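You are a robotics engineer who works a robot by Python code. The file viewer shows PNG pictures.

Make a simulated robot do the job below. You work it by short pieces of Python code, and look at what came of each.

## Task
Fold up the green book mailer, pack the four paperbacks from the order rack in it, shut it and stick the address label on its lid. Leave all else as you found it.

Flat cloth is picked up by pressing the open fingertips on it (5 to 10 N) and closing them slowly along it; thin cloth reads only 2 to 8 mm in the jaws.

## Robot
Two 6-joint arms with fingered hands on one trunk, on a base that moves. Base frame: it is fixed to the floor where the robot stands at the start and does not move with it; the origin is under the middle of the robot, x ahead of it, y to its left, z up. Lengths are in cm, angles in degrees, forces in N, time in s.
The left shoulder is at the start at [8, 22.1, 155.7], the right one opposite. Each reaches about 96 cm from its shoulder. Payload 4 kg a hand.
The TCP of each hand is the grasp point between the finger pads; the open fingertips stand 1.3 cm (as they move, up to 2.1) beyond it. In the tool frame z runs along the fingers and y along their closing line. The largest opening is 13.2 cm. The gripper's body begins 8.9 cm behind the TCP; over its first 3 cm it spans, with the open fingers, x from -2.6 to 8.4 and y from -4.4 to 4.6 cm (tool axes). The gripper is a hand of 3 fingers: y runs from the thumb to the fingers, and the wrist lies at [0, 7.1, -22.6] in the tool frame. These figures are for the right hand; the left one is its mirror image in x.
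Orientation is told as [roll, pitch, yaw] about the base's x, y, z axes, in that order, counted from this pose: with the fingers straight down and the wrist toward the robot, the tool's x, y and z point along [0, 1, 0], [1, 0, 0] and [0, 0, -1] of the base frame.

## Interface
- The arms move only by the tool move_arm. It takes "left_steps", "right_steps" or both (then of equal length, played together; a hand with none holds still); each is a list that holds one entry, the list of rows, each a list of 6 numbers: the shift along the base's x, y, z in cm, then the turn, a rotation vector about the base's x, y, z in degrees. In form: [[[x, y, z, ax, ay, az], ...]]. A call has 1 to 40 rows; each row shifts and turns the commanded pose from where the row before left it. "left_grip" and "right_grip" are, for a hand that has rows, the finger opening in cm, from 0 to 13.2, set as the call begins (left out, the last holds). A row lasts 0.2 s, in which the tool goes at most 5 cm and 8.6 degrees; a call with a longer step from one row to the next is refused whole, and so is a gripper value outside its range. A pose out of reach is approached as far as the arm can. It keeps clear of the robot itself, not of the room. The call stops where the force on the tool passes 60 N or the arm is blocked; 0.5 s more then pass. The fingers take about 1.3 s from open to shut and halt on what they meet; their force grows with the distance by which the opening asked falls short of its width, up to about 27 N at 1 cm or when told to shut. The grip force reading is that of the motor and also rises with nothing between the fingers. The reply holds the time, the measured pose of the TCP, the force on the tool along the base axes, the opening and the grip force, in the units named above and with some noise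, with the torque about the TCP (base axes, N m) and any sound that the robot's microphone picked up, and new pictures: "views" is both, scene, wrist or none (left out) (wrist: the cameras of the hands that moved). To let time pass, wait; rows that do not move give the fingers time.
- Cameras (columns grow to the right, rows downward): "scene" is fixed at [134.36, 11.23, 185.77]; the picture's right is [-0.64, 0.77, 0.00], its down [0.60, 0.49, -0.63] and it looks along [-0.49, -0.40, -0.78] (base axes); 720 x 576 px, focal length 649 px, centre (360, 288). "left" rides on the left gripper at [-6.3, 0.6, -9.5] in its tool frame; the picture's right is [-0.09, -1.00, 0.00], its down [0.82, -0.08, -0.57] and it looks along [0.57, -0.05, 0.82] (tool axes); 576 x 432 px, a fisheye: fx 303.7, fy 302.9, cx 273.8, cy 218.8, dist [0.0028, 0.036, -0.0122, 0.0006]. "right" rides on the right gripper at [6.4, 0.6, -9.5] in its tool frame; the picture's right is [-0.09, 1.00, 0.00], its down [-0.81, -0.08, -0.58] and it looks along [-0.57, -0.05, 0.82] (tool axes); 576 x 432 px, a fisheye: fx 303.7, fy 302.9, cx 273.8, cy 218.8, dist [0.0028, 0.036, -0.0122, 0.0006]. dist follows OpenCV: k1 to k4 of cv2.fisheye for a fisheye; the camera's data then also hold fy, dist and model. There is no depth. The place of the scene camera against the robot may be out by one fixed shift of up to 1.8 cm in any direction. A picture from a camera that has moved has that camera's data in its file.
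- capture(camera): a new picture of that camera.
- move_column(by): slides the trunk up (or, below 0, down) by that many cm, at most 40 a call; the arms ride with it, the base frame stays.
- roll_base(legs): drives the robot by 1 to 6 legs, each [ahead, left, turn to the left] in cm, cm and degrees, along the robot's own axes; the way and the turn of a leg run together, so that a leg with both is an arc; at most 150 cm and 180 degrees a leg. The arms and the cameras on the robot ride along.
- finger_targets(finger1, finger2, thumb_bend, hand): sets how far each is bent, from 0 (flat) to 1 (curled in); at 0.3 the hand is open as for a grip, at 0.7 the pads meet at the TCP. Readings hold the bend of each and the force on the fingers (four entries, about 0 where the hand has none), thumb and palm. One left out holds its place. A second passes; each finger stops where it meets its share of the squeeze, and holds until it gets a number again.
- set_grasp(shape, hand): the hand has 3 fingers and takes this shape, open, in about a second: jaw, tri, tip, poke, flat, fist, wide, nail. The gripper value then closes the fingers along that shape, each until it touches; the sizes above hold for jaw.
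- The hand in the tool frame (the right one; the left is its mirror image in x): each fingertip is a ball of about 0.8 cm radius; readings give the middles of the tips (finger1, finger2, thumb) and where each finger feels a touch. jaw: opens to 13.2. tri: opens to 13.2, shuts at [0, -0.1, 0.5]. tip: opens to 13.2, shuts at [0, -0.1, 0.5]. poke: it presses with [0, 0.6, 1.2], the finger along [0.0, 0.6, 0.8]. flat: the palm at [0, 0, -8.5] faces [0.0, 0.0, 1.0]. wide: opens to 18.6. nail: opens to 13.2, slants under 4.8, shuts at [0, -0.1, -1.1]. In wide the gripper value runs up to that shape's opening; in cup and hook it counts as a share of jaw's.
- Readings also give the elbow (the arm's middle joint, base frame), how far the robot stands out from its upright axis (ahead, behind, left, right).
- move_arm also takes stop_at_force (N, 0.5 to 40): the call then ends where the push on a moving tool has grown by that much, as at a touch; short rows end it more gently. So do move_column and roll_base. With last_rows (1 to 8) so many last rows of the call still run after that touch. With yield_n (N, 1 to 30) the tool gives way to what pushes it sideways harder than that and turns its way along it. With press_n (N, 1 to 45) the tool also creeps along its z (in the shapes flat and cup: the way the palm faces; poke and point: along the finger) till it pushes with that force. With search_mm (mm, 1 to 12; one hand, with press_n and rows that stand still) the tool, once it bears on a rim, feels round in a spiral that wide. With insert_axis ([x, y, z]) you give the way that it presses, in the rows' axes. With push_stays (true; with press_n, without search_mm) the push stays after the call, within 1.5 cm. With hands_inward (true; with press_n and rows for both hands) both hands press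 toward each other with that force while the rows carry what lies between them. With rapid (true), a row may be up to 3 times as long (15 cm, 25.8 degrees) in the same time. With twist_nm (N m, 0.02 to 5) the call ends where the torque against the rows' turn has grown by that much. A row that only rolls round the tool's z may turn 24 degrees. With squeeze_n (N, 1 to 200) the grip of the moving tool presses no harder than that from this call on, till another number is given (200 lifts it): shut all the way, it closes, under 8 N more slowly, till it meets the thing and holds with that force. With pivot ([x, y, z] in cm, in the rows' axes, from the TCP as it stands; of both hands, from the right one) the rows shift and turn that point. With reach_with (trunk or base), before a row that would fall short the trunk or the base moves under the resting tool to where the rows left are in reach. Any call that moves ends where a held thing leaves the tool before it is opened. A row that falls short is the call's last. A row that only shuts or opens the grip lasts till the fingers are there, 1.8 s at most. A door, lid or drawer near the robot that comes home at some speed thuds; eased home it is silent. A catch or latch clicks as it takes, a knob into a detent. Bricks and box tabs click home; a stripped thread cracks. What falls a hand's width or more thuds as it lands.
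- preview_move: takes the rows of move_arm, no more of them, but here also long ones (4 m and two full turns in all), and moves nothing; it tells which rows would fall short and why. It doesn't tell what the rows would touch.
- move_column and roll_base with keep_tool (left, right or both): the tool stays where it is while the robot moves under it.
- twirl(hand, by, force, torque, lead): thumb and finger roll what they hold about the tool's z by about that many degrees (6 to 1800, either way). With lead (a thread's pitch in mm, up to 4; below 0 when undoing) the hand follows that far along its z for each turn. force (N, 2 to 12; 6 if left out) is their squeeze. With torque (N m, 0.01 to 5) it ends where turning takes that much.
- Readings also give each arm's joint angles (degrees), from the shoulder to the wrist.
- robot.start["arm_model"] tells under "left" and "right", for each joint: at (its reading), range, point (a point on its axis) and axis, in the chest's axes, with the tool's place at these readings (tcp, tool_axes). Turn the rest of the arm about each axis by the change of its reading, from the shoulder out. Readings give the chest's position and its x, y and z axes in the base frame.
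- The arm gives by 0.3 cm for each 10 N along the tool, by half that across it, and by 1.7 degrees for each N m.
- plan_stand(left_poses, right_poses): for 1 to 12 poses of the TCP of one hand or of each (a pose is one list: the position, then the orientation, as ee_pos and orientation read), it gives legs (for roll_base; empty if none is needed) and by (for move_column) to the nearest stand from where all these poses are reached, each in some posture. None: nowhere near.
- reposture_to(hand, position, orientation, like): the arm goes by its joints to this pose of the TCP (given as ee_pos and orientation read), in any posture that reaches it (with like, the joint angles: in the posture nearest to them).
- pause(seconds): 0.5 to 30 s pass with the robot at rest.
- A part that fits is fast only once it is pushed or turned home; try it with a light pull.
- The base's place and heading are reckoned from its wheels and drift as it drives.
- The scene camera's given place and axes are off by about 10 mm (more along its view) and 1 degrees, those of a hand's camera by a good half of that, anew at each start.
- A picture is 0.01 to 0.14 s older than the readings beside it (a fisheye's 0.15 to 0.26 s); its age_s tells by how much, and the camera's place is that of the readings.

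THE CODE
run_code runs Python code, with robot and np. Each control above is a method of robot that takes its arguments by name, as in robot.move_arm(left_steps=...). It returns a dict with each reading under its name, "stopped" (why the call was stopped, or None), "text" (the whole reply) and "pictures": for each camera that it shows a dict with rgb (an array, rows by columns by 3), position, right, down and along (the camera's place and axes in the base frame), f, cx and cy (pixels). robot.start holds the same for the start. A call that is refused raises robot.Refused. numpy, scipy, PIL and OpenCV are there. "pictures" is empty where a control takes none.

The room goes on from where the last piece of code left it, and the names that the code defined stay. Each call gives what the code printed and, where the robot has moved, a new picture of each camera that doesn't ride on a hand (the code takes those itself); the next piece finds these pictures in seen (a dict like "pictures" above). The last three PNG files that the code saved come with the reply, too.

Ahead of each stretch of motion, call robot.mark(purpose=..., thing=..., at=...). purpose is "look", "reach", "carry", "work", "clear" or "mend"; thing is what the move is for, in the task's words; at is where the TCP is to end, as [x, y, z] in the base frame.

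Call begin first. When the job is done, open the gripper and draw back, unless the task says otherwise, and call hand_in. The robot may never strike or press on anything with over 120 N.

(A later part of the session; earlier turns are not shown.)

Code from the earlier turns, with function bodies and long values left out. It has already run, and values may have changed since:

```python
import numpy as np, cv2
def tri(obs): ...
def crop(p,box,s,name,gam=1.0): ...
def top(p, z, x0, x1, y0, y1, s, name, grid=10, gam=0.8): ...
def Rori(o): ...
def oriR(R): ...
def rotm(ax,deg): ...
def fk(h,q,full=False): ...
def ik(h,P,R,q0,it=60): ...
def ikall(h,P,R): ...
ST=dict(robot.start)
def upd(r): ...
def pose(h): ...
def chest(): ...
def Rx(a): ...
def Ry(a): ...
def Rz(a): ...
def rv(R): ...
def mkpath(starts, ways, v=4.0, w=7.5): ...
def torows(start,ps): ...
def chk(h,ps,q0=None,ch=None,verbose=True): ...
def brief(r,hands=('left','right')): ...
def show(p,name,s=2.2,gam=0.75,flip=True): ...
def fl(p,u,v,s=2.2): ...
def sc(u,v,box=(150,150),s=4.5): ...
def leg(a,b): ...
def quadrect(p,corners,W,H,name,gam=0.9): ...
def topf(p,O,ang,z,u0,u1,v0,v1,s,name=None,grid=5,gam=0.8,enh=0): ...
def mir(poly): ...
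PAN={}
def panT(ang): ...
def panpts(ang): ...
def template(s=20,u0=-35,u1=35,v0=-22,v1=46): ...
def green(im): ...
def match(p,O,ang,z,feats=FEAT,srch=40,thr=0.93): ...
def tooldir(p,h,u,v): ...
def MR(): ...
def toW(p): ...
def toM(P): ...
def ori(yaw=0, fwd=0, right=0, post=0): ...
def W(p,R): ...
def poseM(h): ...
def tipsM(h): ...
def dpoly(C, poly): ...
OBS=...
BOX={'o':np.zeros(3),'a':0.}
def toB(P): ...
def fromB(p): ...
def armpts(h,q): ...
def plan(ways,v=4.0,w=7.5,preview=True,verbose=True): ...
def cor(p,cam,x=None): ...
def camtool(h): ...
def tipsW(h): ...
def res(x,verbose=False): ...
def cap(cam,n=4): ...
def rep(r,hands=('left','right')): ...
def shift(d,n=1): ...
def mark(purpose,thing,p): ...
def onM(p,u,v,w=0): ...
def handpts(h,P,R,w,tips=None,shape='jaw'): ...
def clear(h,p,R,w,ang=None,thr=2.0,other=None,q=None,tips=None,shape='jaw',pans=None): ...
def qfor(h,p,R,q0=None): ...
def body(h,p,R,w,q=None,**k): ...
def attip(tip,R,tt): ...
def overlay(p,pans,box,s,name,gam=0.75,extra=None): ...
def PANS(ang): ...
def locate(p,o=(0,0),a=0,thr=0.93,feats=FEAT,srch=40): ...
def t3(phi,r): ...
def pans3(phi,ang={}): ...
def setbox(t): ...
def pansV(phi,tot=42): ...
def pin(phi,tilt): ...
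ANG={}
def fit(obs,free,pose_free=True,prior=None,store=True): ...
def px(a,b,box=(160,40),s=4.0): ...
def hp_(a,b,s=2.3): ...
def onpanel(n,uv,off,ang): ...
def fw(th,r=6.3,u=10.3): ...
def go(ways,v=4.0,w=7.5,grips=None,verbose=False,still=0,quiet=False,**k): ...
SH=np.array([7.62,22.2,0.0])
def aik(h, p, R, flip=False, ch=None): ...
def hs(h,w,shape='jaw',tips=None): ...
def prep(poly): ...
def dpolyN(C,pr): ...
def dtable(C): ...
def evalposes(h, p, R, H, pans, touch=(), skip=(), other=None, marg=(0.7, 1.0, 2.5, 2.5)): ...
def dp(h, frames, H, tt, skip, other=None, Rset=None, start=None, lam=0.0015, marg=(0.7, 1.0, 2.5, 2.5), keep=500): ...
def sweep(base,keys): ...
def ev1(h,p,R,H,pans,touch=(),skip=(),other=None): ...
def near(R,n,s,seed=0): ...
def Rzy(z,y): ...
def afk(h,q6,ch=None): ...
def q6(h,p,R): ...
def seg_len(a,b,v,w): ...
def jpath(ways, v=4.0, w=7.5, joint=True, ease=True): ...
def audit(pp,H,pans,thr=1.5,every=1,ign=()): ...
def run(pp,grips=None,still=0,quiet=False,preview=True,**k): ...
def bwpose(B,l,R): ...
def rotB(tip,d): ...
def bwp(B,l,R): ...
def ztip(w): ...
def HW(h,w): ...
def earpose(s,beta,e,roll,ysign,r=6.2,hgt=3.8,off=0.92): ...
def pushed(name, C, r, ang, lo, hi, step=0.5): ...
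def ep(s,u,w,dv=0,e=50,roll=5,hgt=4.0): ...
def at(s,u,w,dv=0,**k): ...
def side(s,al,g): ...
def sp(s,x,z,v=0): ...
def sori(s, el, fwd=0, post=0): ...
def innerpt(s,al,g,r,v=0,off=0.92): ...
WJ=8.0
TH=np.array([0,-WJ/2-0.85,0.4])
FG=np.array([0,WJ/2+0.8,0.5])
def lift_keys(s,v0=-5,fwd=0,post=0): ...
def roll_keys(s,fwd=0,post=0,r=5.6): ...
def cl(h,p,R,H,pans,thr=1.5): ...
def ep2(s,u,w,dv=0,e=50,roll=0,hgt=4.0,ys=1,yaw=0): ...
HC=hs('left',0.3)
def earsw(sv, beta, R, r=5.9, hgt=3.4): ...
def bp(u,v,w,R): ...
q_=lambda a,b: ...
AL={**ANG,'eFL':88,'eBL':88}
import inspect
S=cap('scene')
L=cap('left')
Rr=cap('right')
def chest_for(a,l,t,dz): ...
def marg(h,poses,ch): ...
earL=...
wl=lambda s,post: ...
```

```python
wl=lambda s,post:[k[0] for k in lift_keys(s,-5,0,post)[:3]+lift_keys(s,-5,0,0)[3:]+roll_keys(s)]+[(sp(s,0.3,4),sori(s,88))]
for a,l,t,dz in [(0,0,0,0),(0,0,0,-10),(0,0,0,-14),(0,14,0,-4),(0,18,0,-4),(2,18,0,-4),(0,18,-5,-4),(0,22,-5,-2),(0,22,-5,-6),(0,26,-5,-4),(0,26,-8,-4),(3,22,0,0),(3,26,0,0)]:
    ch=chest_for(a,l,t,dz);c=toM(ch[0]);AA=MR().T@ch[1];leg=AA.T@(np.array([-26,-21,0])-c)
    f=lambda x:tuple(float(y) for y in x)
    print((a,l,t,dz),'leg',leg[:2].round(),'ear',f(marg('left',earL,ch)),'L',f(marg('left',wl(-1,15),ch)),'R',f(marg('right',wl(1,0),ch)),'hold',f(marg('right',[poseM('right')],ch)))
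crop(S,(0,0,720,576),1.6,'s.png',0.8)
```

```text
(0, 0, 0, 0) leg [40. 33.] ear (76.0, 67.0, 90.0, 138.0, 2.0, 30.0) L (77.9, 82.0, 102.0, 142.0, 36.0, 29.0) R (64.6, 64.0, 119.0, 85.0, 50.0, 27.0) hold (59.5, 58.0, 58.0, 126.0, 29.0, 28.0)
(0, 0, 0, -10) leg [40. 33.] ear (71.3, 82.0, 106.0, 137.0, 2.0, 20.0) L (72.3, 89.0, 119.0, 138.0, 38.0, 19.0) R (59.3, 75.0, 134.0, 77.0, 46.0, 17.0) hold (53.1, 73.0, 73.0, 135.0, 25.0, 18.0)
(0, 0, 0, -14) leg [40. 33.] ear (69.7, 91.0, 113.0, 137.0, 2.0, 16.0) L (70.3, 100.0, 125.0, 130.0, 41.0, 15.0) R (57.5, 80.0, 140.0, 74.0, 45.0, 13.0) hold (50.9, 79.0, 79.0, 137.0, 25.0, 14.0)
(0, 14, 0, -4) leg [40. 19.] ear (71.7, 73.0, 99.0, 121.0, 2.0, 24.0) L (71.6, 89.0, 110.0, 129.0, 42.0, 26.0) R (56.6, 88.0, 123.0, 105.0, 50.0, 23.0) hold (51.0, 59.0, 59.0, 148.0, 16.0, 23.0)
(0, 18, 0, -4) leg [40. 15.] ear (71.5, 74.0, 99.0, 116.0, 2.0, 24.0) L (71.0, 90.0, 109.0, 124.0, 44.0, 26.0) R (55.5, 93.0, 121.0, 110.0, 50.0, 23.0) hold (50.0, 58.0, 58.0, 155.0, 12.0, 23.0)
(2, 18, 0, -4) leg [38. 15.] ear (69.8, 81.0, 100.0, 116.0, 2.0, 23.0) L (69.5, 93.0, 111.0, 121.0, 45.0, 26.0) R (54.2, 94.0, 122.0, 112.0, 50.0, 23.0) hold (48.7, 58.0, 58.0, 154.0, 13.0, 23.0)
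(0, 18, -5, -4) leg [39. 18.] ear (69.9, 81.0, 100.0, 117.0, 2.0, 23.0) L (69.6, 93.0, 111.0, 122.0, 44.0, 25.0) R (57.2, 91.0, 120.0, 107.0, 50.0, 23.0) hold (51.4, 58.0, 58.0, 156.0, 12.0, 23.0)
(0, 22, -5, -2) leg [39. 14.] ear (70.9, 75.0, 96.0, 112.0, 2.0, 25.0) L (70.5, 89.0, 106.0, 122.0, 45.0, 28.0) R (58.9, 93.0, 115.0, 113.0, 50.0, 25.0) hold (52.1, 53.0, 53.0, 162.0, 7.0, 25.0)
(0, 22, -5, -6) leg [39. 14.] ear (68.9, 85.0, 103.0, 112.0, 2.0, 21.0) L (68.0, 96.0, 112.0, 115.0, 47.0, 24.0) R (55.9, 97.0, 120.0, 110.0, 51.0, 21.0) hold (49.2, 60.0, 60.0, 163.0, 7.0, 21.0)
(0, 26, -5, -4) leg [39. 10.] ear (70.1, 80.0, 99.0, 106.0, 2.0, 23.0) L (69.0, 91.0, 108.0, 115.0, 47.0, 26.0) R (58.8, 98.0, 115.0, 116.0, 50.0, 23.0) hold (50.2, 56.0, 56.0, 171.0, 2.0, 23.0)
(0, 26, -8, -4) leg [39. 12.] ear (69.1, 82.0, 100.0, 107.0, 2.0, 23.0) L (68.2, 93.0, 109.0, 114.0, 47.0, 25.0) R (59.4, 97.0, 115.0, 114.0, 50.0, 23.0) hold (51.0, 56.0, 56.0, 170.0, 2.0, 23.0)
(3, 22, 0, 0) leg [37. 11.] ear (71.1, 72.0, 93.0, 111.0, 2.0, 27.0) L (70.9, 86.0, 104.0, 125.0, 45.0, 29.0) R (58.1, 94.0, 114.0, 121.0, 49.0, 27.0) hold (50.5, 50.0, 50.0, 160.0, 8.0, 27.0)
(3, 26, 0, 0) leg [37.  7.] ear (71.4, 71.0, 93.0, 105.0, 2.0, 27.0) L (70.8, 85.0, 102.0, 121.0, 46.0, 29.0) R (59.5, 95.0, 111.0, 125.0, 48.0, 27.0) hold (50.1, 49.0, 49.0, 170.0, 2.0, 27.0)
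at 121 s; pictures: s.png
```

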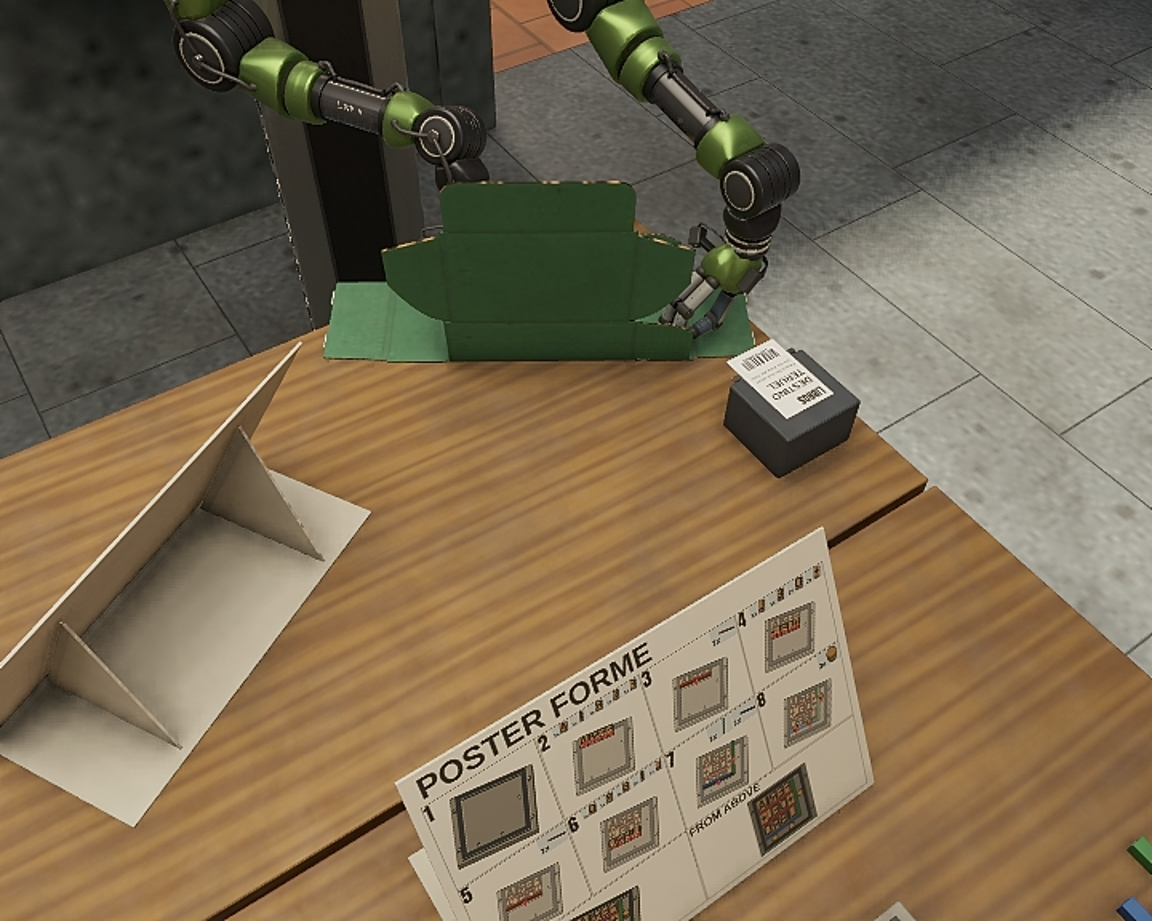

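```python
for h in ('left','right'):
    m=robot.start['arm_model'][h]
    js=m['joints'] if 'joints' in m else m
    try: print(h,[(j['at'],j['range']) for j in js])
    except Exception as e: print(m)
wl=lambda s,post,p2:[k[0] for k in lift_keys(s,-5,0,post)[:3]+lift_keys(s,-5,0,p2)[3:]+roll_keys(s,0,p2)]+[(sp(s,0.3,4),sori(s,88,10))]
for a,l,t,dz in [(0,0,0,-10),(3,10,-3,-4),(3,14,-4,-2),(3,16,-4,-2),(3,16,-6,0),(3,18,-6,0),(4,14,-8,0)]:
    ch=chest_for(a,l,t,dz);c=toM(ch[0]);AA=MR().T@ch[1];leg=AA.T@(np.array([-26,-21,0])-c)
    f=lambda x:tuple(float(y) for y in x)
    print((a,l,t,dz),'leg',leg[:2].round(),'ear',f(marg('left',earL,ch)),'L',f(marg('left',wl(-1,25,15),ch)),'R',f(marg('right',wl(1,-15,-15),ch)),'hold',f(marg('right',[poseM('right')],ch)))
```

```text
{'at': [0.0, 39.34, 0.0, 36.28, 0.0, -115.59, 0.0], 'range': [[-107.0, 107.0], [-66.0, 124.0], [0.0, 0.0], [2.0, 147.0], [-164.0, 164.0], [-115.0, 115.0], [-172.0, 172.0]], 'point': [[7.6, 22.24, 10.37], [7.63, 22.23, 0.01], [14.78, 22.22, -8.67], [34.4, 22.2, -26.52], [44.07, 22.2, -32.89], [66.61, 22.19, -38.61], [62.13, 22.19, -43.98]], 'axis': [[-0.0024, 0.0009, 1.0], [0.0, -1.0, 0.0009], [0.0, 0.0, 0.0], [0.0, -1.0, 0.0009], [-0.9693, 0.0002, 0.246], [0.0, -1.0, 0.0009], [0.6405, 0.0007, 0.768]], 'slides': [False, False, False, False, False, False, False], 'tcp': [59.61, 22.17, -61.19], 'tool_axes': [[0.0, 1.0, -0.0009], [1.0, 0.0, 0.003], [0.003, -0.0009, -1.0]]}
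{'at': [63.26, 10.86, 0.0, 80.93, -37.1, -108.22, -70.0], 'range': [[-107.0, 107.0], [-66.0, 124.0], [0.0, 0.0], [2.0, 147.0], [-164.0, 164.0], [-115.0, 115.0], [-172.0, 172.0]], 'point': [[7.6, -21.93, 10.41], [7.63, -21.94, 0.05], [8.61, -23.84, -10.99], [12.57, -31.61, -36.04], [17.55, -41.49, -39.47], [28.01, -62.25, -38.7], [23.53, -62.25, -44.08]], 'axis': [[0.0024, -0.0009, -1.0], [-0.8931, -0.4499, -0.0017], [0.0, 0.0, 0.0], [-0.8931, -0.4499, -0.0017], [0.4496, -0.8926, 0.0332], [-0.7222, -0.3414, 0.6016], [-0.6399, -0.0006, -0.7685]], 'slides': [False, False, False, False, False, False, False], 'tcp': [21.02, -62.27, -61.29], 'tool_axes': [[0.0001, 1.0, -0.0009], [1.0, -0.0001, 0.0038], [0.0038, -0.0009, -1.0]]}
(0, 0, 0, -10) leg [40. 33.] ear (71.3, 82.0, 106.0, 137.0, 2.0, 20.0) L (70.2, 88.0, 118.0, 124.0, 45.0, 18.0) R (57.7, 60.0, 132.0, 61.0, 37.0, 17.0) hold (53.1, 73.0, 73.0, 135.0, 25.0, 18.0)
(3, 10, -3, -4) leg [36. 25.] ear (68.6, 84.0, 100.0, 128.0, 2.0, 23.0) L (66.5, 89.0, 112.0, 119.0, 47.0, 23.0) R (55.0, 67.0, 123.0, 89.0, 49.0, 23.0) hold (51.4, 62.0, 62.0, 140.0, 21.0, 23.0)
(3, 14, -4, -2) leg [36. 21.] ear (68.9, 81.0, 97.0, 123.0, 2.0, 25.0) L (66.1, 89.0, 108.0, 116.0, 47.0, 25.0) R (55.1, 72.0, 118.0, 97.0, 50.0, 25.0) hold (51.8, 57.0, 57.0, 145.0, 18.0, 25.0)
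(3, 16, -4, -2) leg [36. 19.] ear (68.8, 82.0, 97.0, 120.0, 2.0, 25.0) L (65.4, 91.0, 108.0, 114.0, 48.0, 25.0) R (54.4, 75.0, 117.0, 100.0, 51.0, 25.0) hold (51.2, 56.0, 56.0, 149.0, 16.0, 25.0)
(3, 16, -6, 0) leg [35. 21.] ear (69.3, 78.0, 94.0, 121.0, 2.0, 27.0) L (66.5, 88.0, 105.0, 116.0, 47.0, 27.0) R (56.3, 72.0, 114.0, 100.0, 51.0, 27.0) hold (53.3, 52.0, 52.0, 148.0, 16.0, 27.0)
(3, 18, -6, 0) leg [35. 19.] ear (69.2, 79.0, 94.0, 118.0, 2.0, 27.0) L (65.8, 88.0, 105.0, 114.0, 48.0, 27.0) R (55.8, 75.0, 112.0, 102.0, 51.0, 27.0) hold (52.8, 52.0, 52.0, 152.0, 14.0, 27.0)
(4, 14, -8, 0) leg [33. 24.] ear (68.0, 81.0, 94.0, 125.0, 2.0, 27.0) L (66.2, 87.0, 108.0, 119.0, 46.0, 27.0) R (56.9, 69.0, 115.0, 97.0, 51.0, 27.0) hold (53.7, 53.0, 53.0, 144.0, 19.0, 27.0)
at 121 s; pictures: none, as the robot has not moved
```

```python
mark('reach','green book mailer, left corner tabs',poseM('left')[0])
Sb=S
r=upd(robot.roll_base(legs=[[0.8,18,-6]],keep_tool='both'));rep(r)
print(ST['robot x, y, heading'],ST['chest position'],ST['left_joint angles'],ST['right_joint angles'],r.get('right_still pressing with'))
S=cap('scene');L=cap('left');Rr=cap('right')
overlay(S,PANS(ANG),(160,40,500,280),3.5,'s.png')
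overlay(L,PANS(ANG),(0,0,576,432),2,'l.png');overlay(Rr,PANS(ANG),(0,0,576,432),2,'r.png')
```

```text
t 125.6 stopped: None
  left M [-25.32   3.14   2.48] F [-0.09  0.3   0.2 ] w 0.35 gf 0.0 ff [0.1, 0.3, 0.1, 0.1, 0.0, 0.0] tips [[-24.07, 2.29, 2.73], [-24.71, 4.58, 2.67], [-25.86, 3.03, 1.44]]
  right M [ -2.73 -11.67   1.26] F [ 0.3  -5.15 20.1 ] w 0.01 gf 26.8 ff [27.1, 0.1, 0.0, 0.1, 0.1, 0.0] tips [[-1.55, -11.49, 1.05], [-3.9, -11.93, 1.14], [-2.71, -11.74, 1.24]]
  > left_touch: [-, [1.6, 1.51, 1.02], -]
  > right_touch: [[1.22, -0.18, 0.44], -, -]
[30.04, -101.2, 54.8] [30.08, -101.25, 150.65] [6.2, 20.6, 0.0, 64.4, 2.1, -84.9, -80.8] [-26.3, -6.2, 0.0, 96.9, -13.5, -50.6, -152.3] 20
at 126 s; pictures: scene, s.png, l.png, r.png
```

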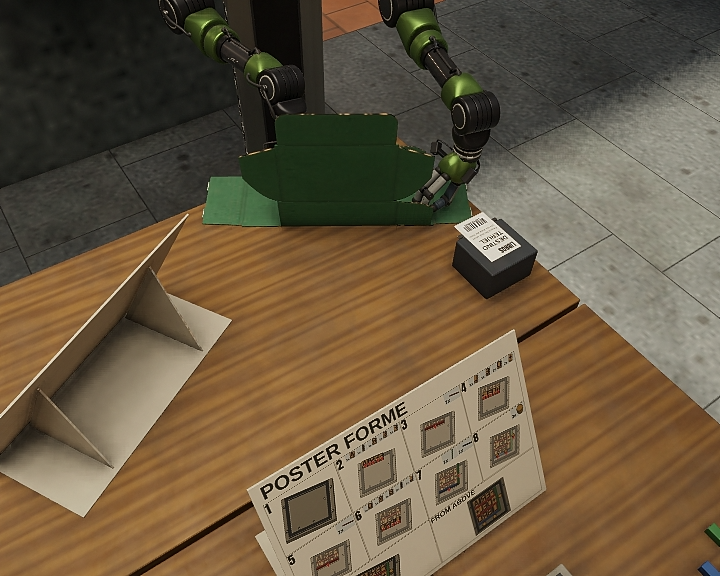

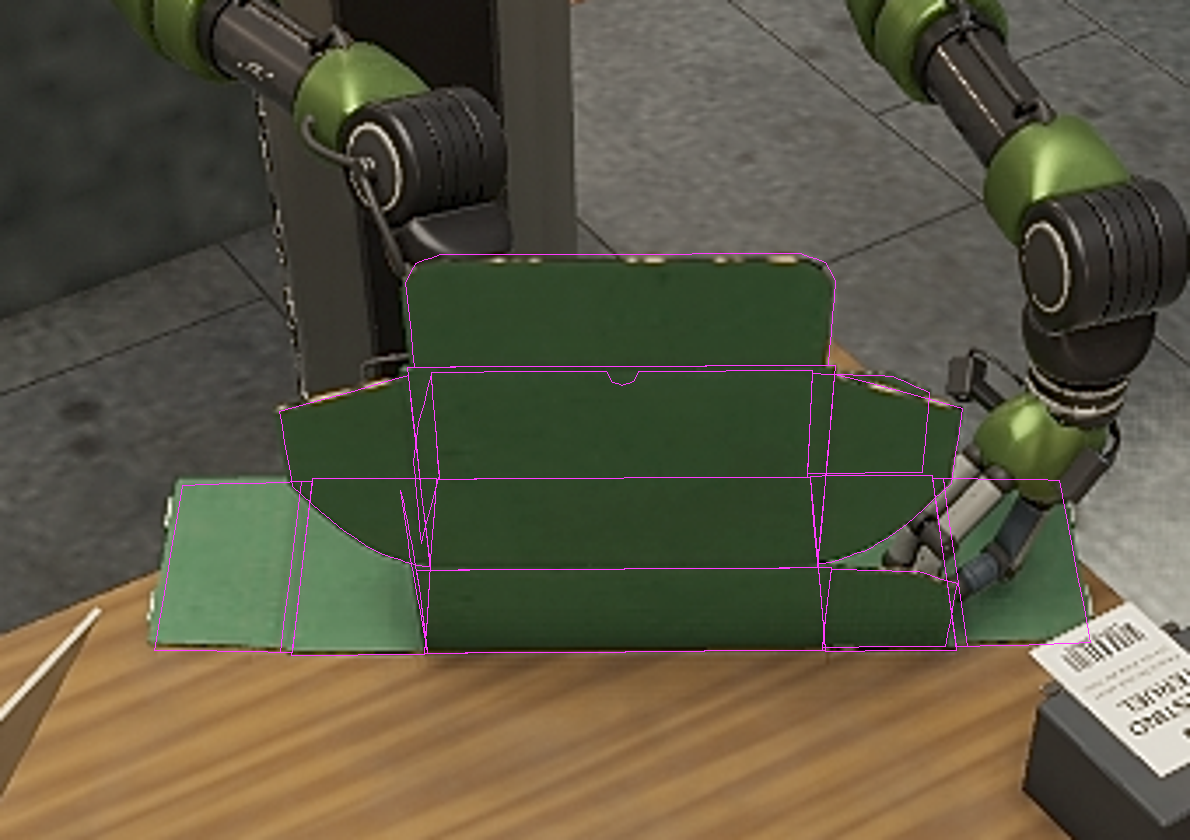

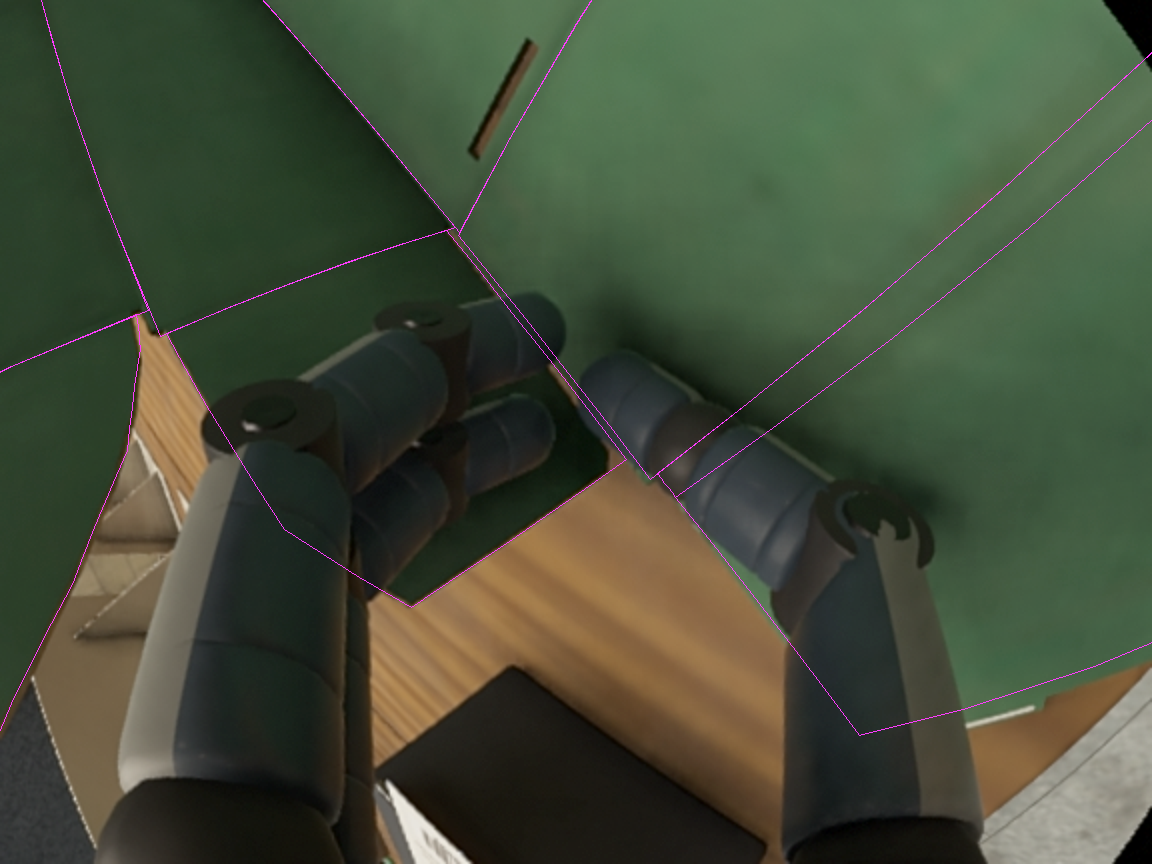

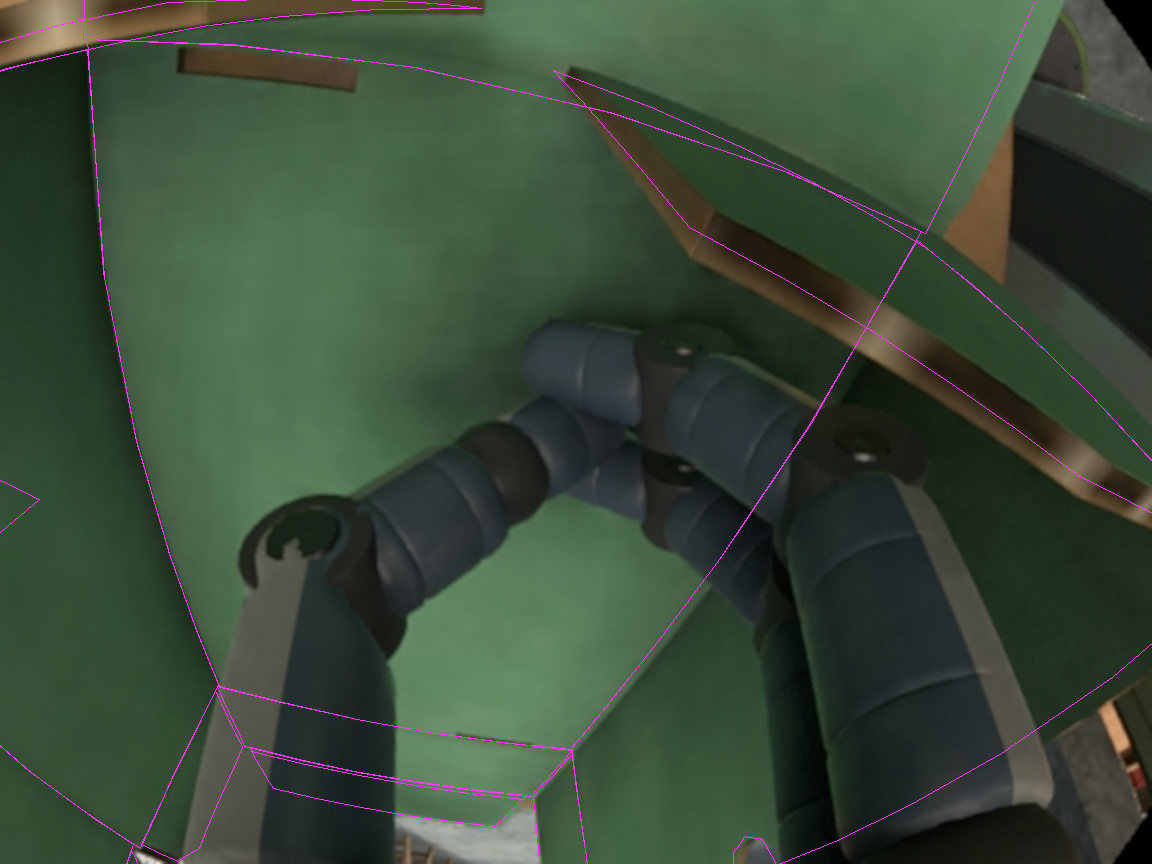

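```python
crop(S,(440,195,550,305),9,'s.png',0.9);crop(L,(150,320,330,432),6,'l.png',0.8)
a=px(1030,652,(160,40),3.5);X,e=tri([(S,*a),(L,*hp_(387,782,2))]);print(toM(X),e,toB(toM(X)))
```

```text
[-27.36  13.3    7.49] [0.04646859904898794, 0.046468599048987466] [-23.03  15.67   7.46]
at 126 s; pictures: s.png, l.png
```

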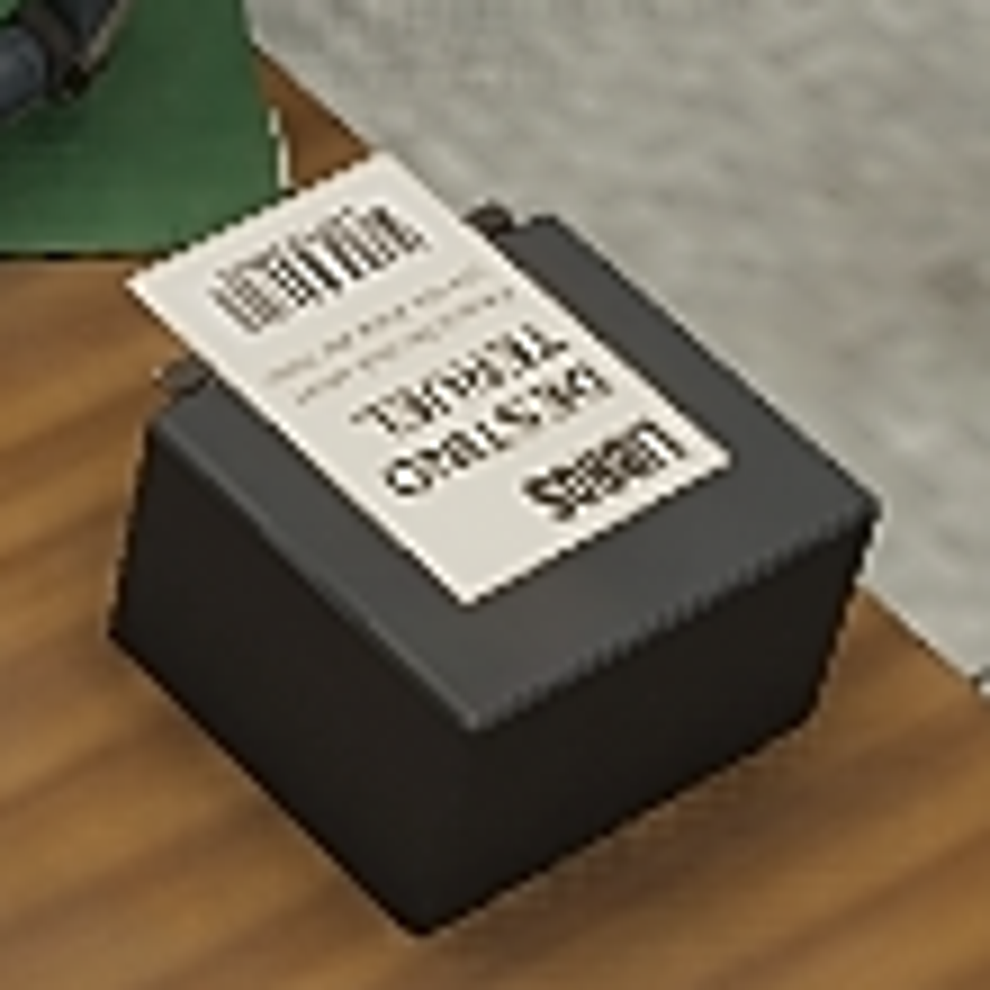

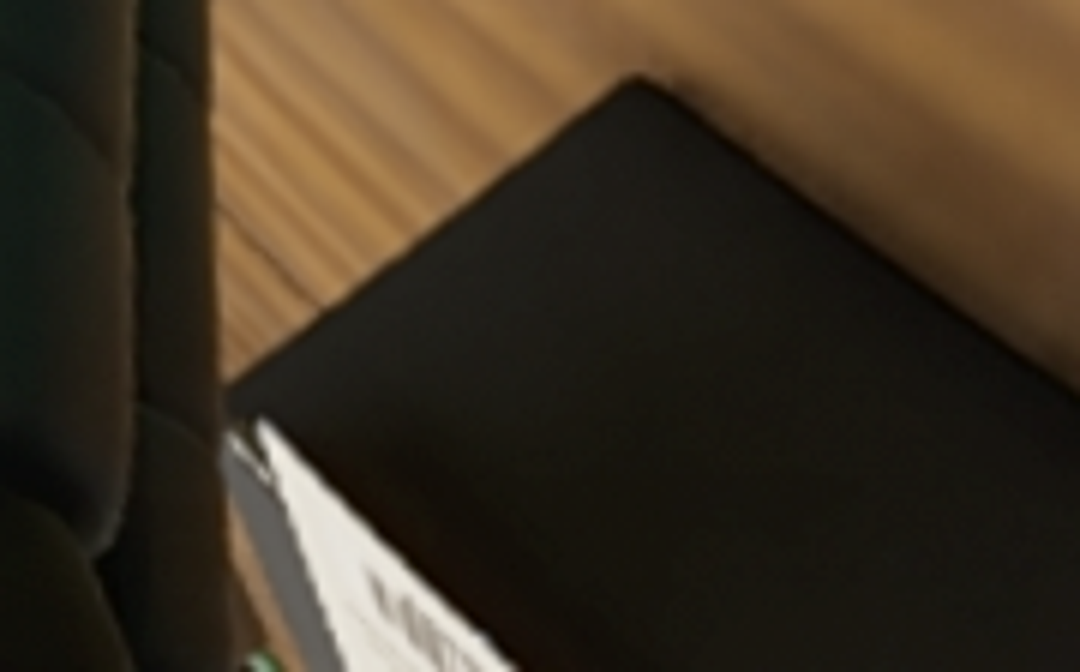

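```python
LAB=np.array([onM(S,*px(a,b,(440,195),9),7.5) for a,b in [(124,280),(386,148),(733,460),(467,605)]]);print(LAB,[toB(x) for x in LAB],np.linalg.norm(LAB-np.roll(LAB,1,0),axis=1))
OBS['label']=LAB
print(HC[0].shape, toB(poseM('left')[0]))
RB=sori(-1,48,post=24);RBe=sori(-1,48,post=5)
ways=[bp(-22.2,6.8,3.3,RB),bp(-22.2,9.6,3.4,RB),bp(-19.4,10.9,3.4,RB),bp(-19.3,8.2,3.4,sori(-1,48,post=20)),bp(-17.9,5.3,3.4,sori(-1,48,post=14)),bp(-15.2,3.2,3.4,sori(-1,48,post=8)),bp(-12.6,2.5,3.4,RBe),bp(-10.3,2.6,3.4,sori(-1,48,post=0))]
for p,R in ways:
    q,ok,d,(C,r)=cl('left',p,R,HC,PANS(ANG),thr=2.0)
    print(toB(p).round(1),q,ok,d,pushed('eBL',C,r,ANG,0,150))
```

```text
[[-27.33  13.23   7.5 ]
 [-34.6   10.83   7.5 ]
 [-38.15  21.75   7.5 ]
 [-30.89  24.14   7.5 ]] [array([-22.98,  15.6 ,   7.47]), array([-29.45,  11.49,   7.47]), array([-35.57,  21.2 ,   7.47]), array([-29.12,  25.31,   7.47])] [11.48  7.66 11.48  7.64]
(48, 3) [-18.55   6.33   2.45]
[-22.2   6.8   3.3] [ 10.  26.  57.   2. -83. -90.] True {'eBL': 1.1, 'PL': 1.9, 'IL': 1.4, 'table': 1.7} 0.0
[-22.2   9.6   3.4] [  9.  32.  47.   2. -79. -89.] True {'eBL': 0.2, 'label': 3.3, 'table': 1.8} 0.0
[-19.4  10.9   3.4] [  5.  33.  46.   2. -79. -86.] True {'eBL': 0.0, 'label': 2.7, 'table': 1.8} 0.0
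[-19.3   8.2   3.4] [  6.  28.  54.   2. -82. -91.] True {'eBL': -0.6, 'SL': 1.5, 'PL': 1.6, 'IL': 1.9, 'table': 1.8} 23.5
[-17.9   5.3   3.4] [  6.  24.  61.   2. -85. -96.] True {'eBL': 0.9, 'SL': 1.5, 'table': 1.8} 52.5
[-15.2   3.2   3.4] [   4.   20.   66.    2.  -87. -100.] True {'SL': 1.5, 'table': 1.8} 81.0
[-12.6   2.5   3.4] [   1.   19.   69.    2.  -88. -100.] True {'base': 1.7, 'SL': 1.5, 'table': 1.8} 106.0
[-10.3   2.6   3.4] [  -2.   19.   68.    2.  -88. -102.] True {'base': 1.5, 'SL': 1.9, 'table': 1.8} 130.5
at 126 s; pictures: none, as the robot has not moved
```

```python
so=lambda p:sori(-1,48,post=p)
ways=[bp(-22.5,6.8,3.3,so(24)),bp(-22.7,9.9,3.4,so(24)),bp(-19.6,11.0,3.4,so(24)),bp(-19.2,8.2,3.4,so(20)),bp(-17.9,5.3,3.4,so(14)),bp(-15.2,3.2,3.4,so(8)),bp(-12.6,2.5,3.4,so(4)),bp(-10.35,2.6,3.4,so(0))]
pp=jpath({'left':ways},v=2.2,w=6)
HR=hs('right',0.0,'wide')
audit(pp,{'left':HC,'right':HW},PANS(ANG),thr=1.0)
mark('work','green book mailer, back-left corner tab',ways[-1][0])
r=run(pp,still=1)
L=cap('left',2);Rr=cap('right',2)
overlay(L,PANS({**ANG,'eBL':130}),(0,0,576,432),2,'l.png');overlay(Rr,PANS({**ANG,'eBL':130}),(0,0,576,432),2,'r.png')
```

```text
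left 13 rows ok True qmin [  -2.   19.   45.    2.  -88. -102.] qmax [ 10.  33.  68.   2. -79. -84.]
Traceback (most recent call last):
  File "code86", line 5, in <module>
    audit(pp,{'left':HC,'right':HW},PANS(ANG),thr=1.0)
    ~~~~~^^^^^^^^^^^^^^^^^^^^^^^^^^^^^^^^^^^^^^^^^^^^^
  File "code50", line 44, in audit
    B={h:bd(h,i) for h in ('left','right')};pn=pans(i/max(n-1,1)) if callable(pans) else pans;msg=''
         ~~^^^^^
  File "code50", line 40, in bd
    p,R=pp[h][i] if h in pp else poseM(h);Hh=H[h](i/max(n-1,1)) if callable(H[h]) else H[h]
                                             ~~~~^^^^^^^^^^^^^^
TypeError: HW() missing 1 required positional argument: 'w'
at 126 s; pictures: none, as the robot has not moved
```

```python
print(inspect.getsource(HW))
HR0=HW(0.0)
audit(pp,{'left':HC,'right':HR0},PANS(ANG),thr=1.0)
mark('work','green book mailer, back-left corner tab',ways[-1][0])
r=run(pp,still=1)
L=cap('left',2);Rr=cap('right',2)
overlay(L,PANS({**ANG,'eBL':130}),(0,0,576,432),2,'l.png');overlay(Rr,PANS({**ANG,'eBL':130}),(0,0,576,432),2,'r.png')
```

```text
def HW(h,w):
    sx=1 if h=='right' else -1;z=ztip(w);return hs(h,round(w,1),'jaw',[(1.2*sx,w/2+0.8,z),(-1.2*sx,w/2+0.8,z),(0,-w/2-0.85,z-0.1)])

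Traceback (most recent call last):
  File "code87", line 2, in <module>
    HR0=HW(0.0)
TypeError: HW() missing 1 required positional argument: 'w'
at 126 s; pictures: none, as the robot has not moved
```

```python
HR0=HW('right',0.0)
audit(pp,{'left':HC,'right':HR0},PANS(ANG),thr=1.0)
mark('work','green book mailer, back-left corner tab',ways[-1][0])
r=run(pp,still=1)
L=cap('left',2);Rr=cap('right',2)
overlay(L,PANS({**ANG,'eBL':130}),(0,0,576,432),2,'l.png');overlay(Rr,PANS({**ANG,'eBL':130}),(0,0,576,432),2,'r.png')
```

```text
left 13 rows ok True qmin [  -2.   19.   45.    2.  -88. -102.] qmax [ 10.  33.  68.   2. -79. -84.]
  0  L{'eBL': -0.2, 'SL': 0.8, 'PL': 0.9}
  1  L{'eBL': 0.9}
  3  L{'eBL': 0.8}
  4  L{'eBL': -0.0}
  5  L{'eBL': -0.7}
  6  L{'eBL': -0.6}
  7  L{'eBL': -0.1}
t 129.4 stopped: None
  left M [-18.12  -2.49   3.43] F [-0.33 -0.23 -0.1 ] w 0.29 gf 0.1 ff [0.1, 0.5, 0.0, 0.1, 0.0, 0.1] tips [[-17.31, -3.95, 3.7], [-16.73, -1.58, 3.67], [-18.64, -2.32, 2.39]]
  right M [ -2.49 -11.44   1.28] F [ 5.2   0.58 19.5 ] w 0.01 gf 26.8 ff [0.0, 0.1, 0.1, 0.1, 0.0, 0.1] tips [[-1.28, -11.12, 1.11], [-3.66, -11.7, 1.15], [-2.47, -11.51, 1.26]]
  > left_touch: [-, [1.41, 3.18, -0.29], -]
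at 129 s; pictures: scene, l.png, r.png
```

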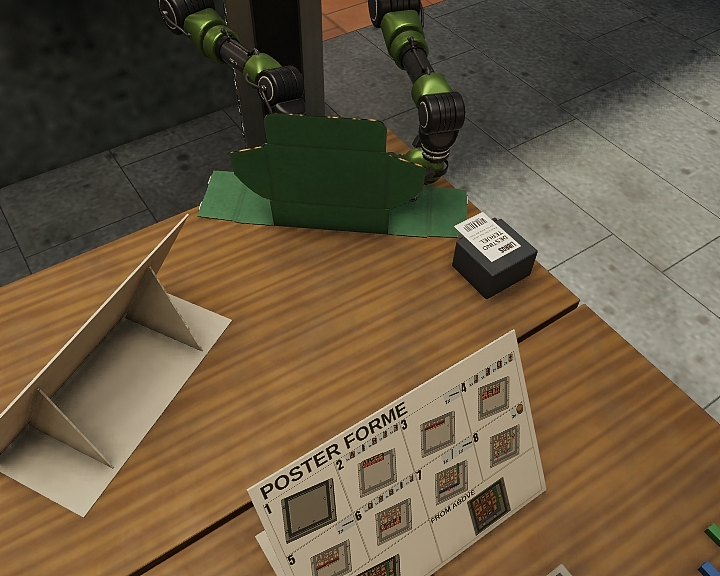

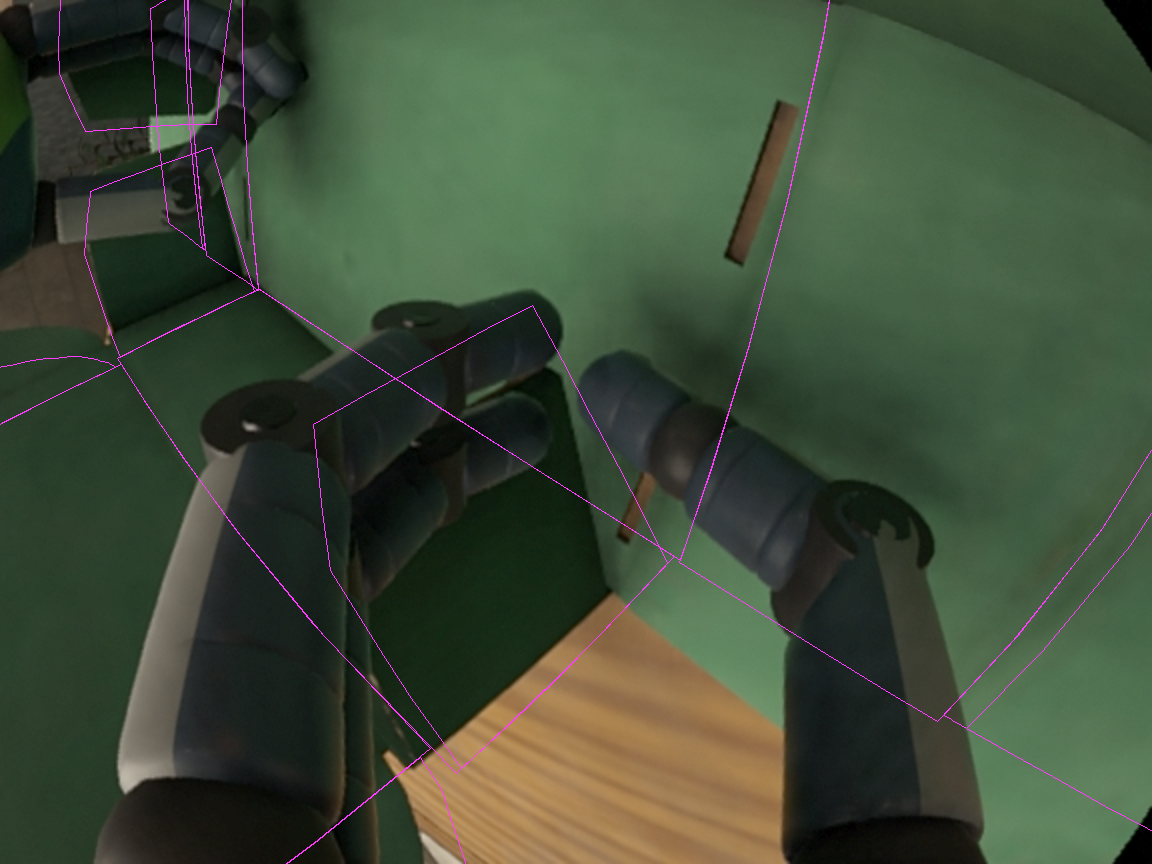

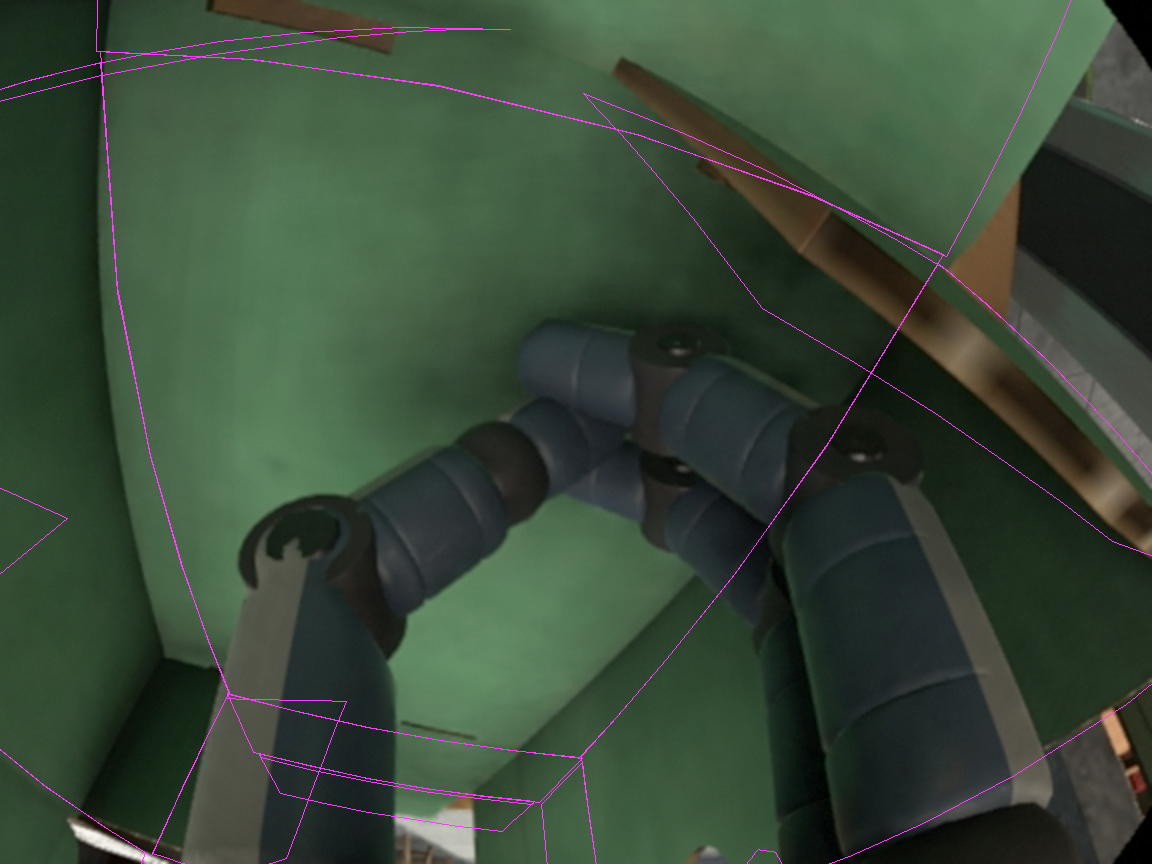

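```python
S=cap('scene');L=cap('left');Rr=cap('right')
crop(S,(180,90,490,260),4,'s.png',0.75)
show(L,'l.png',2,flip=False)
```

```text
at 129 s; pictures: s.png, l.png
```

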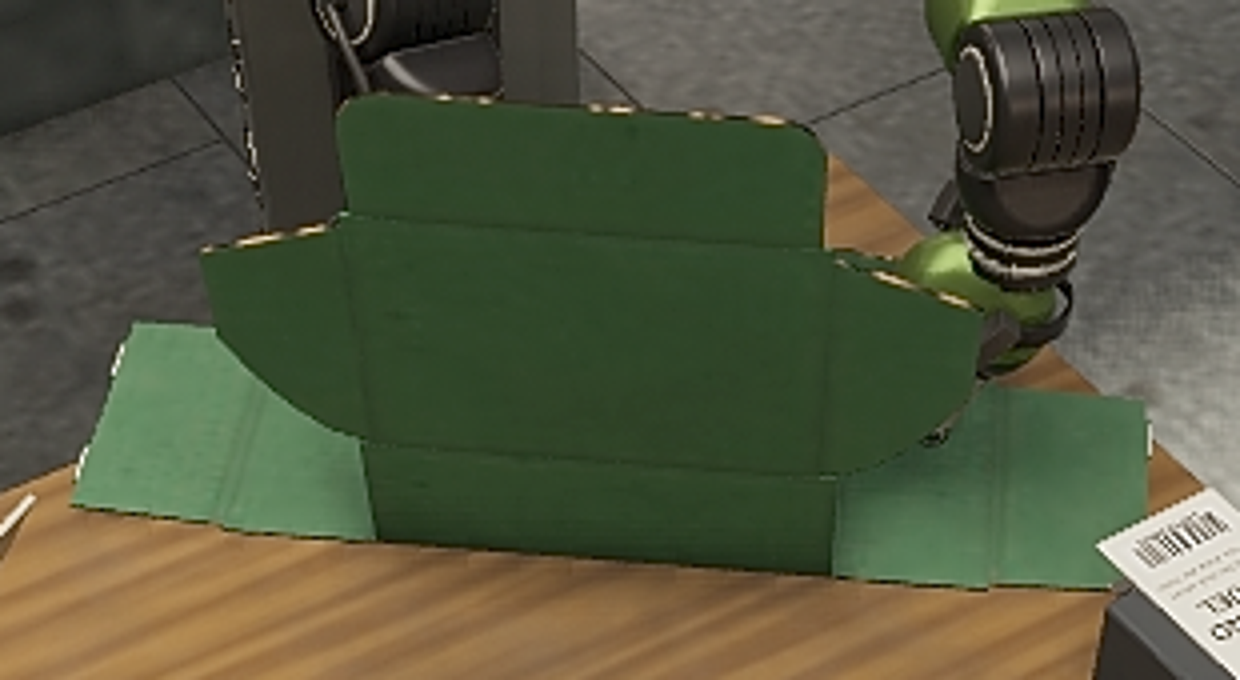

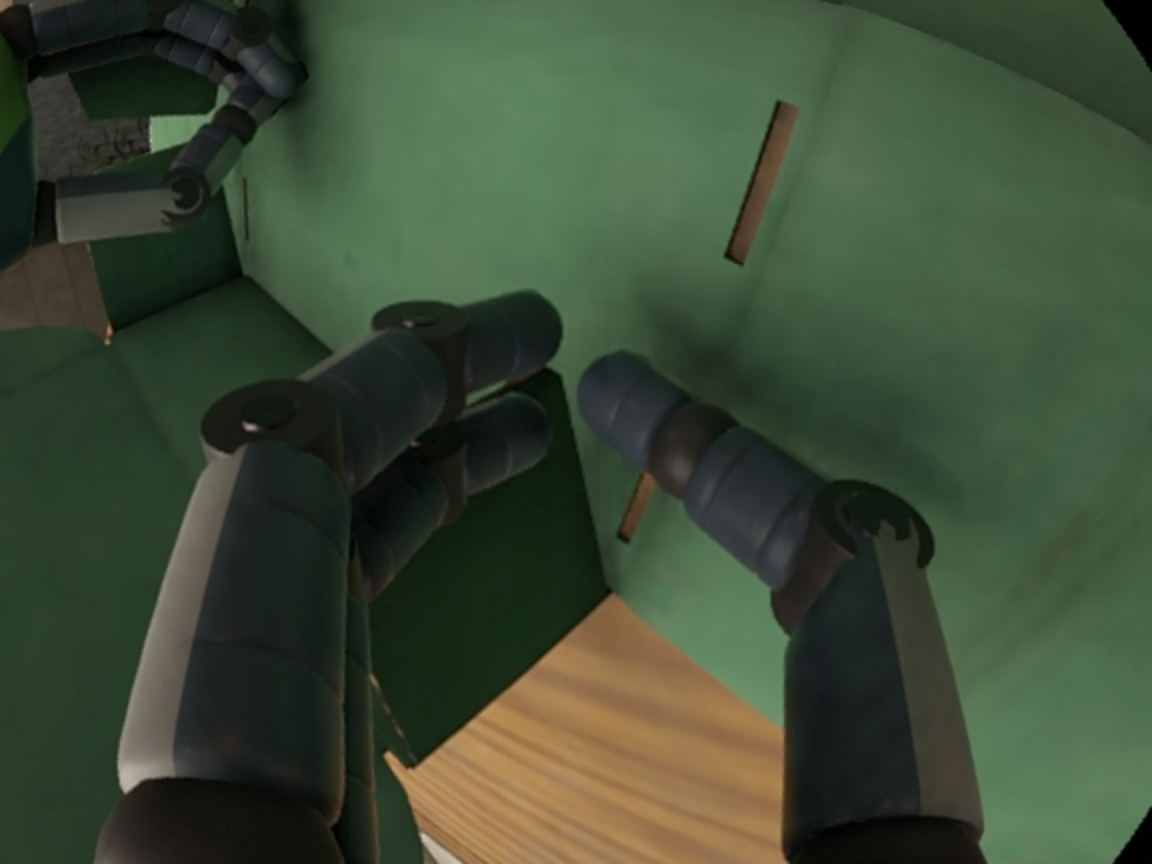

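```python
s_=lambda a,b:px(a,b,(180,90),4);l_=lambda a,b:hp_(a,b,2)
ANG['eBL']=110;old=dict(o=BOX['o'].copy(),a=BOX['a'])
fit([(S,'IR',(28.8,-7.55),s_(135,323)),(S,'IR',(28.8,7.55),s_(73,505)),(S,'IL',(-28.8,-7.55),s_(1144,401)),(S,'base',(12.3,8.1),s_(376,540)),(S,'base',(-12.3,8.1),s_(833,576)),
 (S,'wR',(18.4,28.6),s_(203,251)),(S,'wL',(-18.4,28.6),s_(981,310)),(S,'lid',(11.3,16),s_(362,440)),(S,'lid',(-11.3,16),s_(828,477)),
 (L,'base',(-12.2,8.1),l_(611,592)),(L,'base',(12.1,8),l_(246,274)),(L,'eBL',(-19.7,8.3),l_(555,368)),(L,'B',(-12.1,16),l_(412,768)),(L,'B',(12.1,16),l_(108,338))],['B','lid','eBL'])
overlay(S,PANS(ANG),(180,90,490,260),4,'s.png');overlay(L,PANS(ANG),(0,0,576,432),2,'l.png')
print('left',toB(poseM('left')[0]),'right',toB(poseM('right')[0]))
for p in [(-28.8,-7.55),(-28.8,7.55),(28.8,-7.55),(28.8,7.55),(12.3,-8),(-12.3,-8)]: print(p,fromB((*p,0))[:2].round(1),dtable(fromB((*p,-0.5))[None]).round(1), np.round([-(fromB((*p,0))[1]+20.9-0.325*fromB((*p,0))[0])*0.951,-(fromB((*p,0))[0]+27.4+0.322*(fromB((*p,0))[1]+29.5))*0.952],1))
# centre of the rotation
R1=Rz(old['a'])[:2,:2];R2_=Rz(BOX['a'])[:2,:2];print('pivot',np.linalg.solve(R2_-R1,old['o'][:2]-BOX['o'][:2]))
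```

```text
box [ -8.    -6.66 -21.41] {'B': (82.3, 1.4), 'lid': (4.0, 2.3), 'eBL': (113.3, 1.9)} res [2.2 1.2 1.  0.4 0.8 0.5 0.7 4.4 1.9 1.1 0.4 1.3 1.3 0.1]
left [-10.94   0.19   3.4 ] right [ 6.88 -2.44  1.25]
(-28.8, -7.55) [-37.6  -3.2] [1.6] [-28.5   1.6]
(-28.8, 7.55) [-32.1  10.9] [-0.4] [-40.1  -7.9]
(28.8, -7.55) [ 16.1 -24.2] [8.1] [  8.1 -43. ]
(28.8, 7.55) [ 21.6 -10.1] [-0.4] [ -3.6 -52.6]
(12.3, -8) [  0.5 -18.6] [-0.4] [ -2.  -29.9]
(-12.3, -8) [-22.4  -9.6] [-0.4] [-17.6 -10.9]
pivot [ 8.97 -4.58]
at 129 s; pictures: s.png, l.png
```

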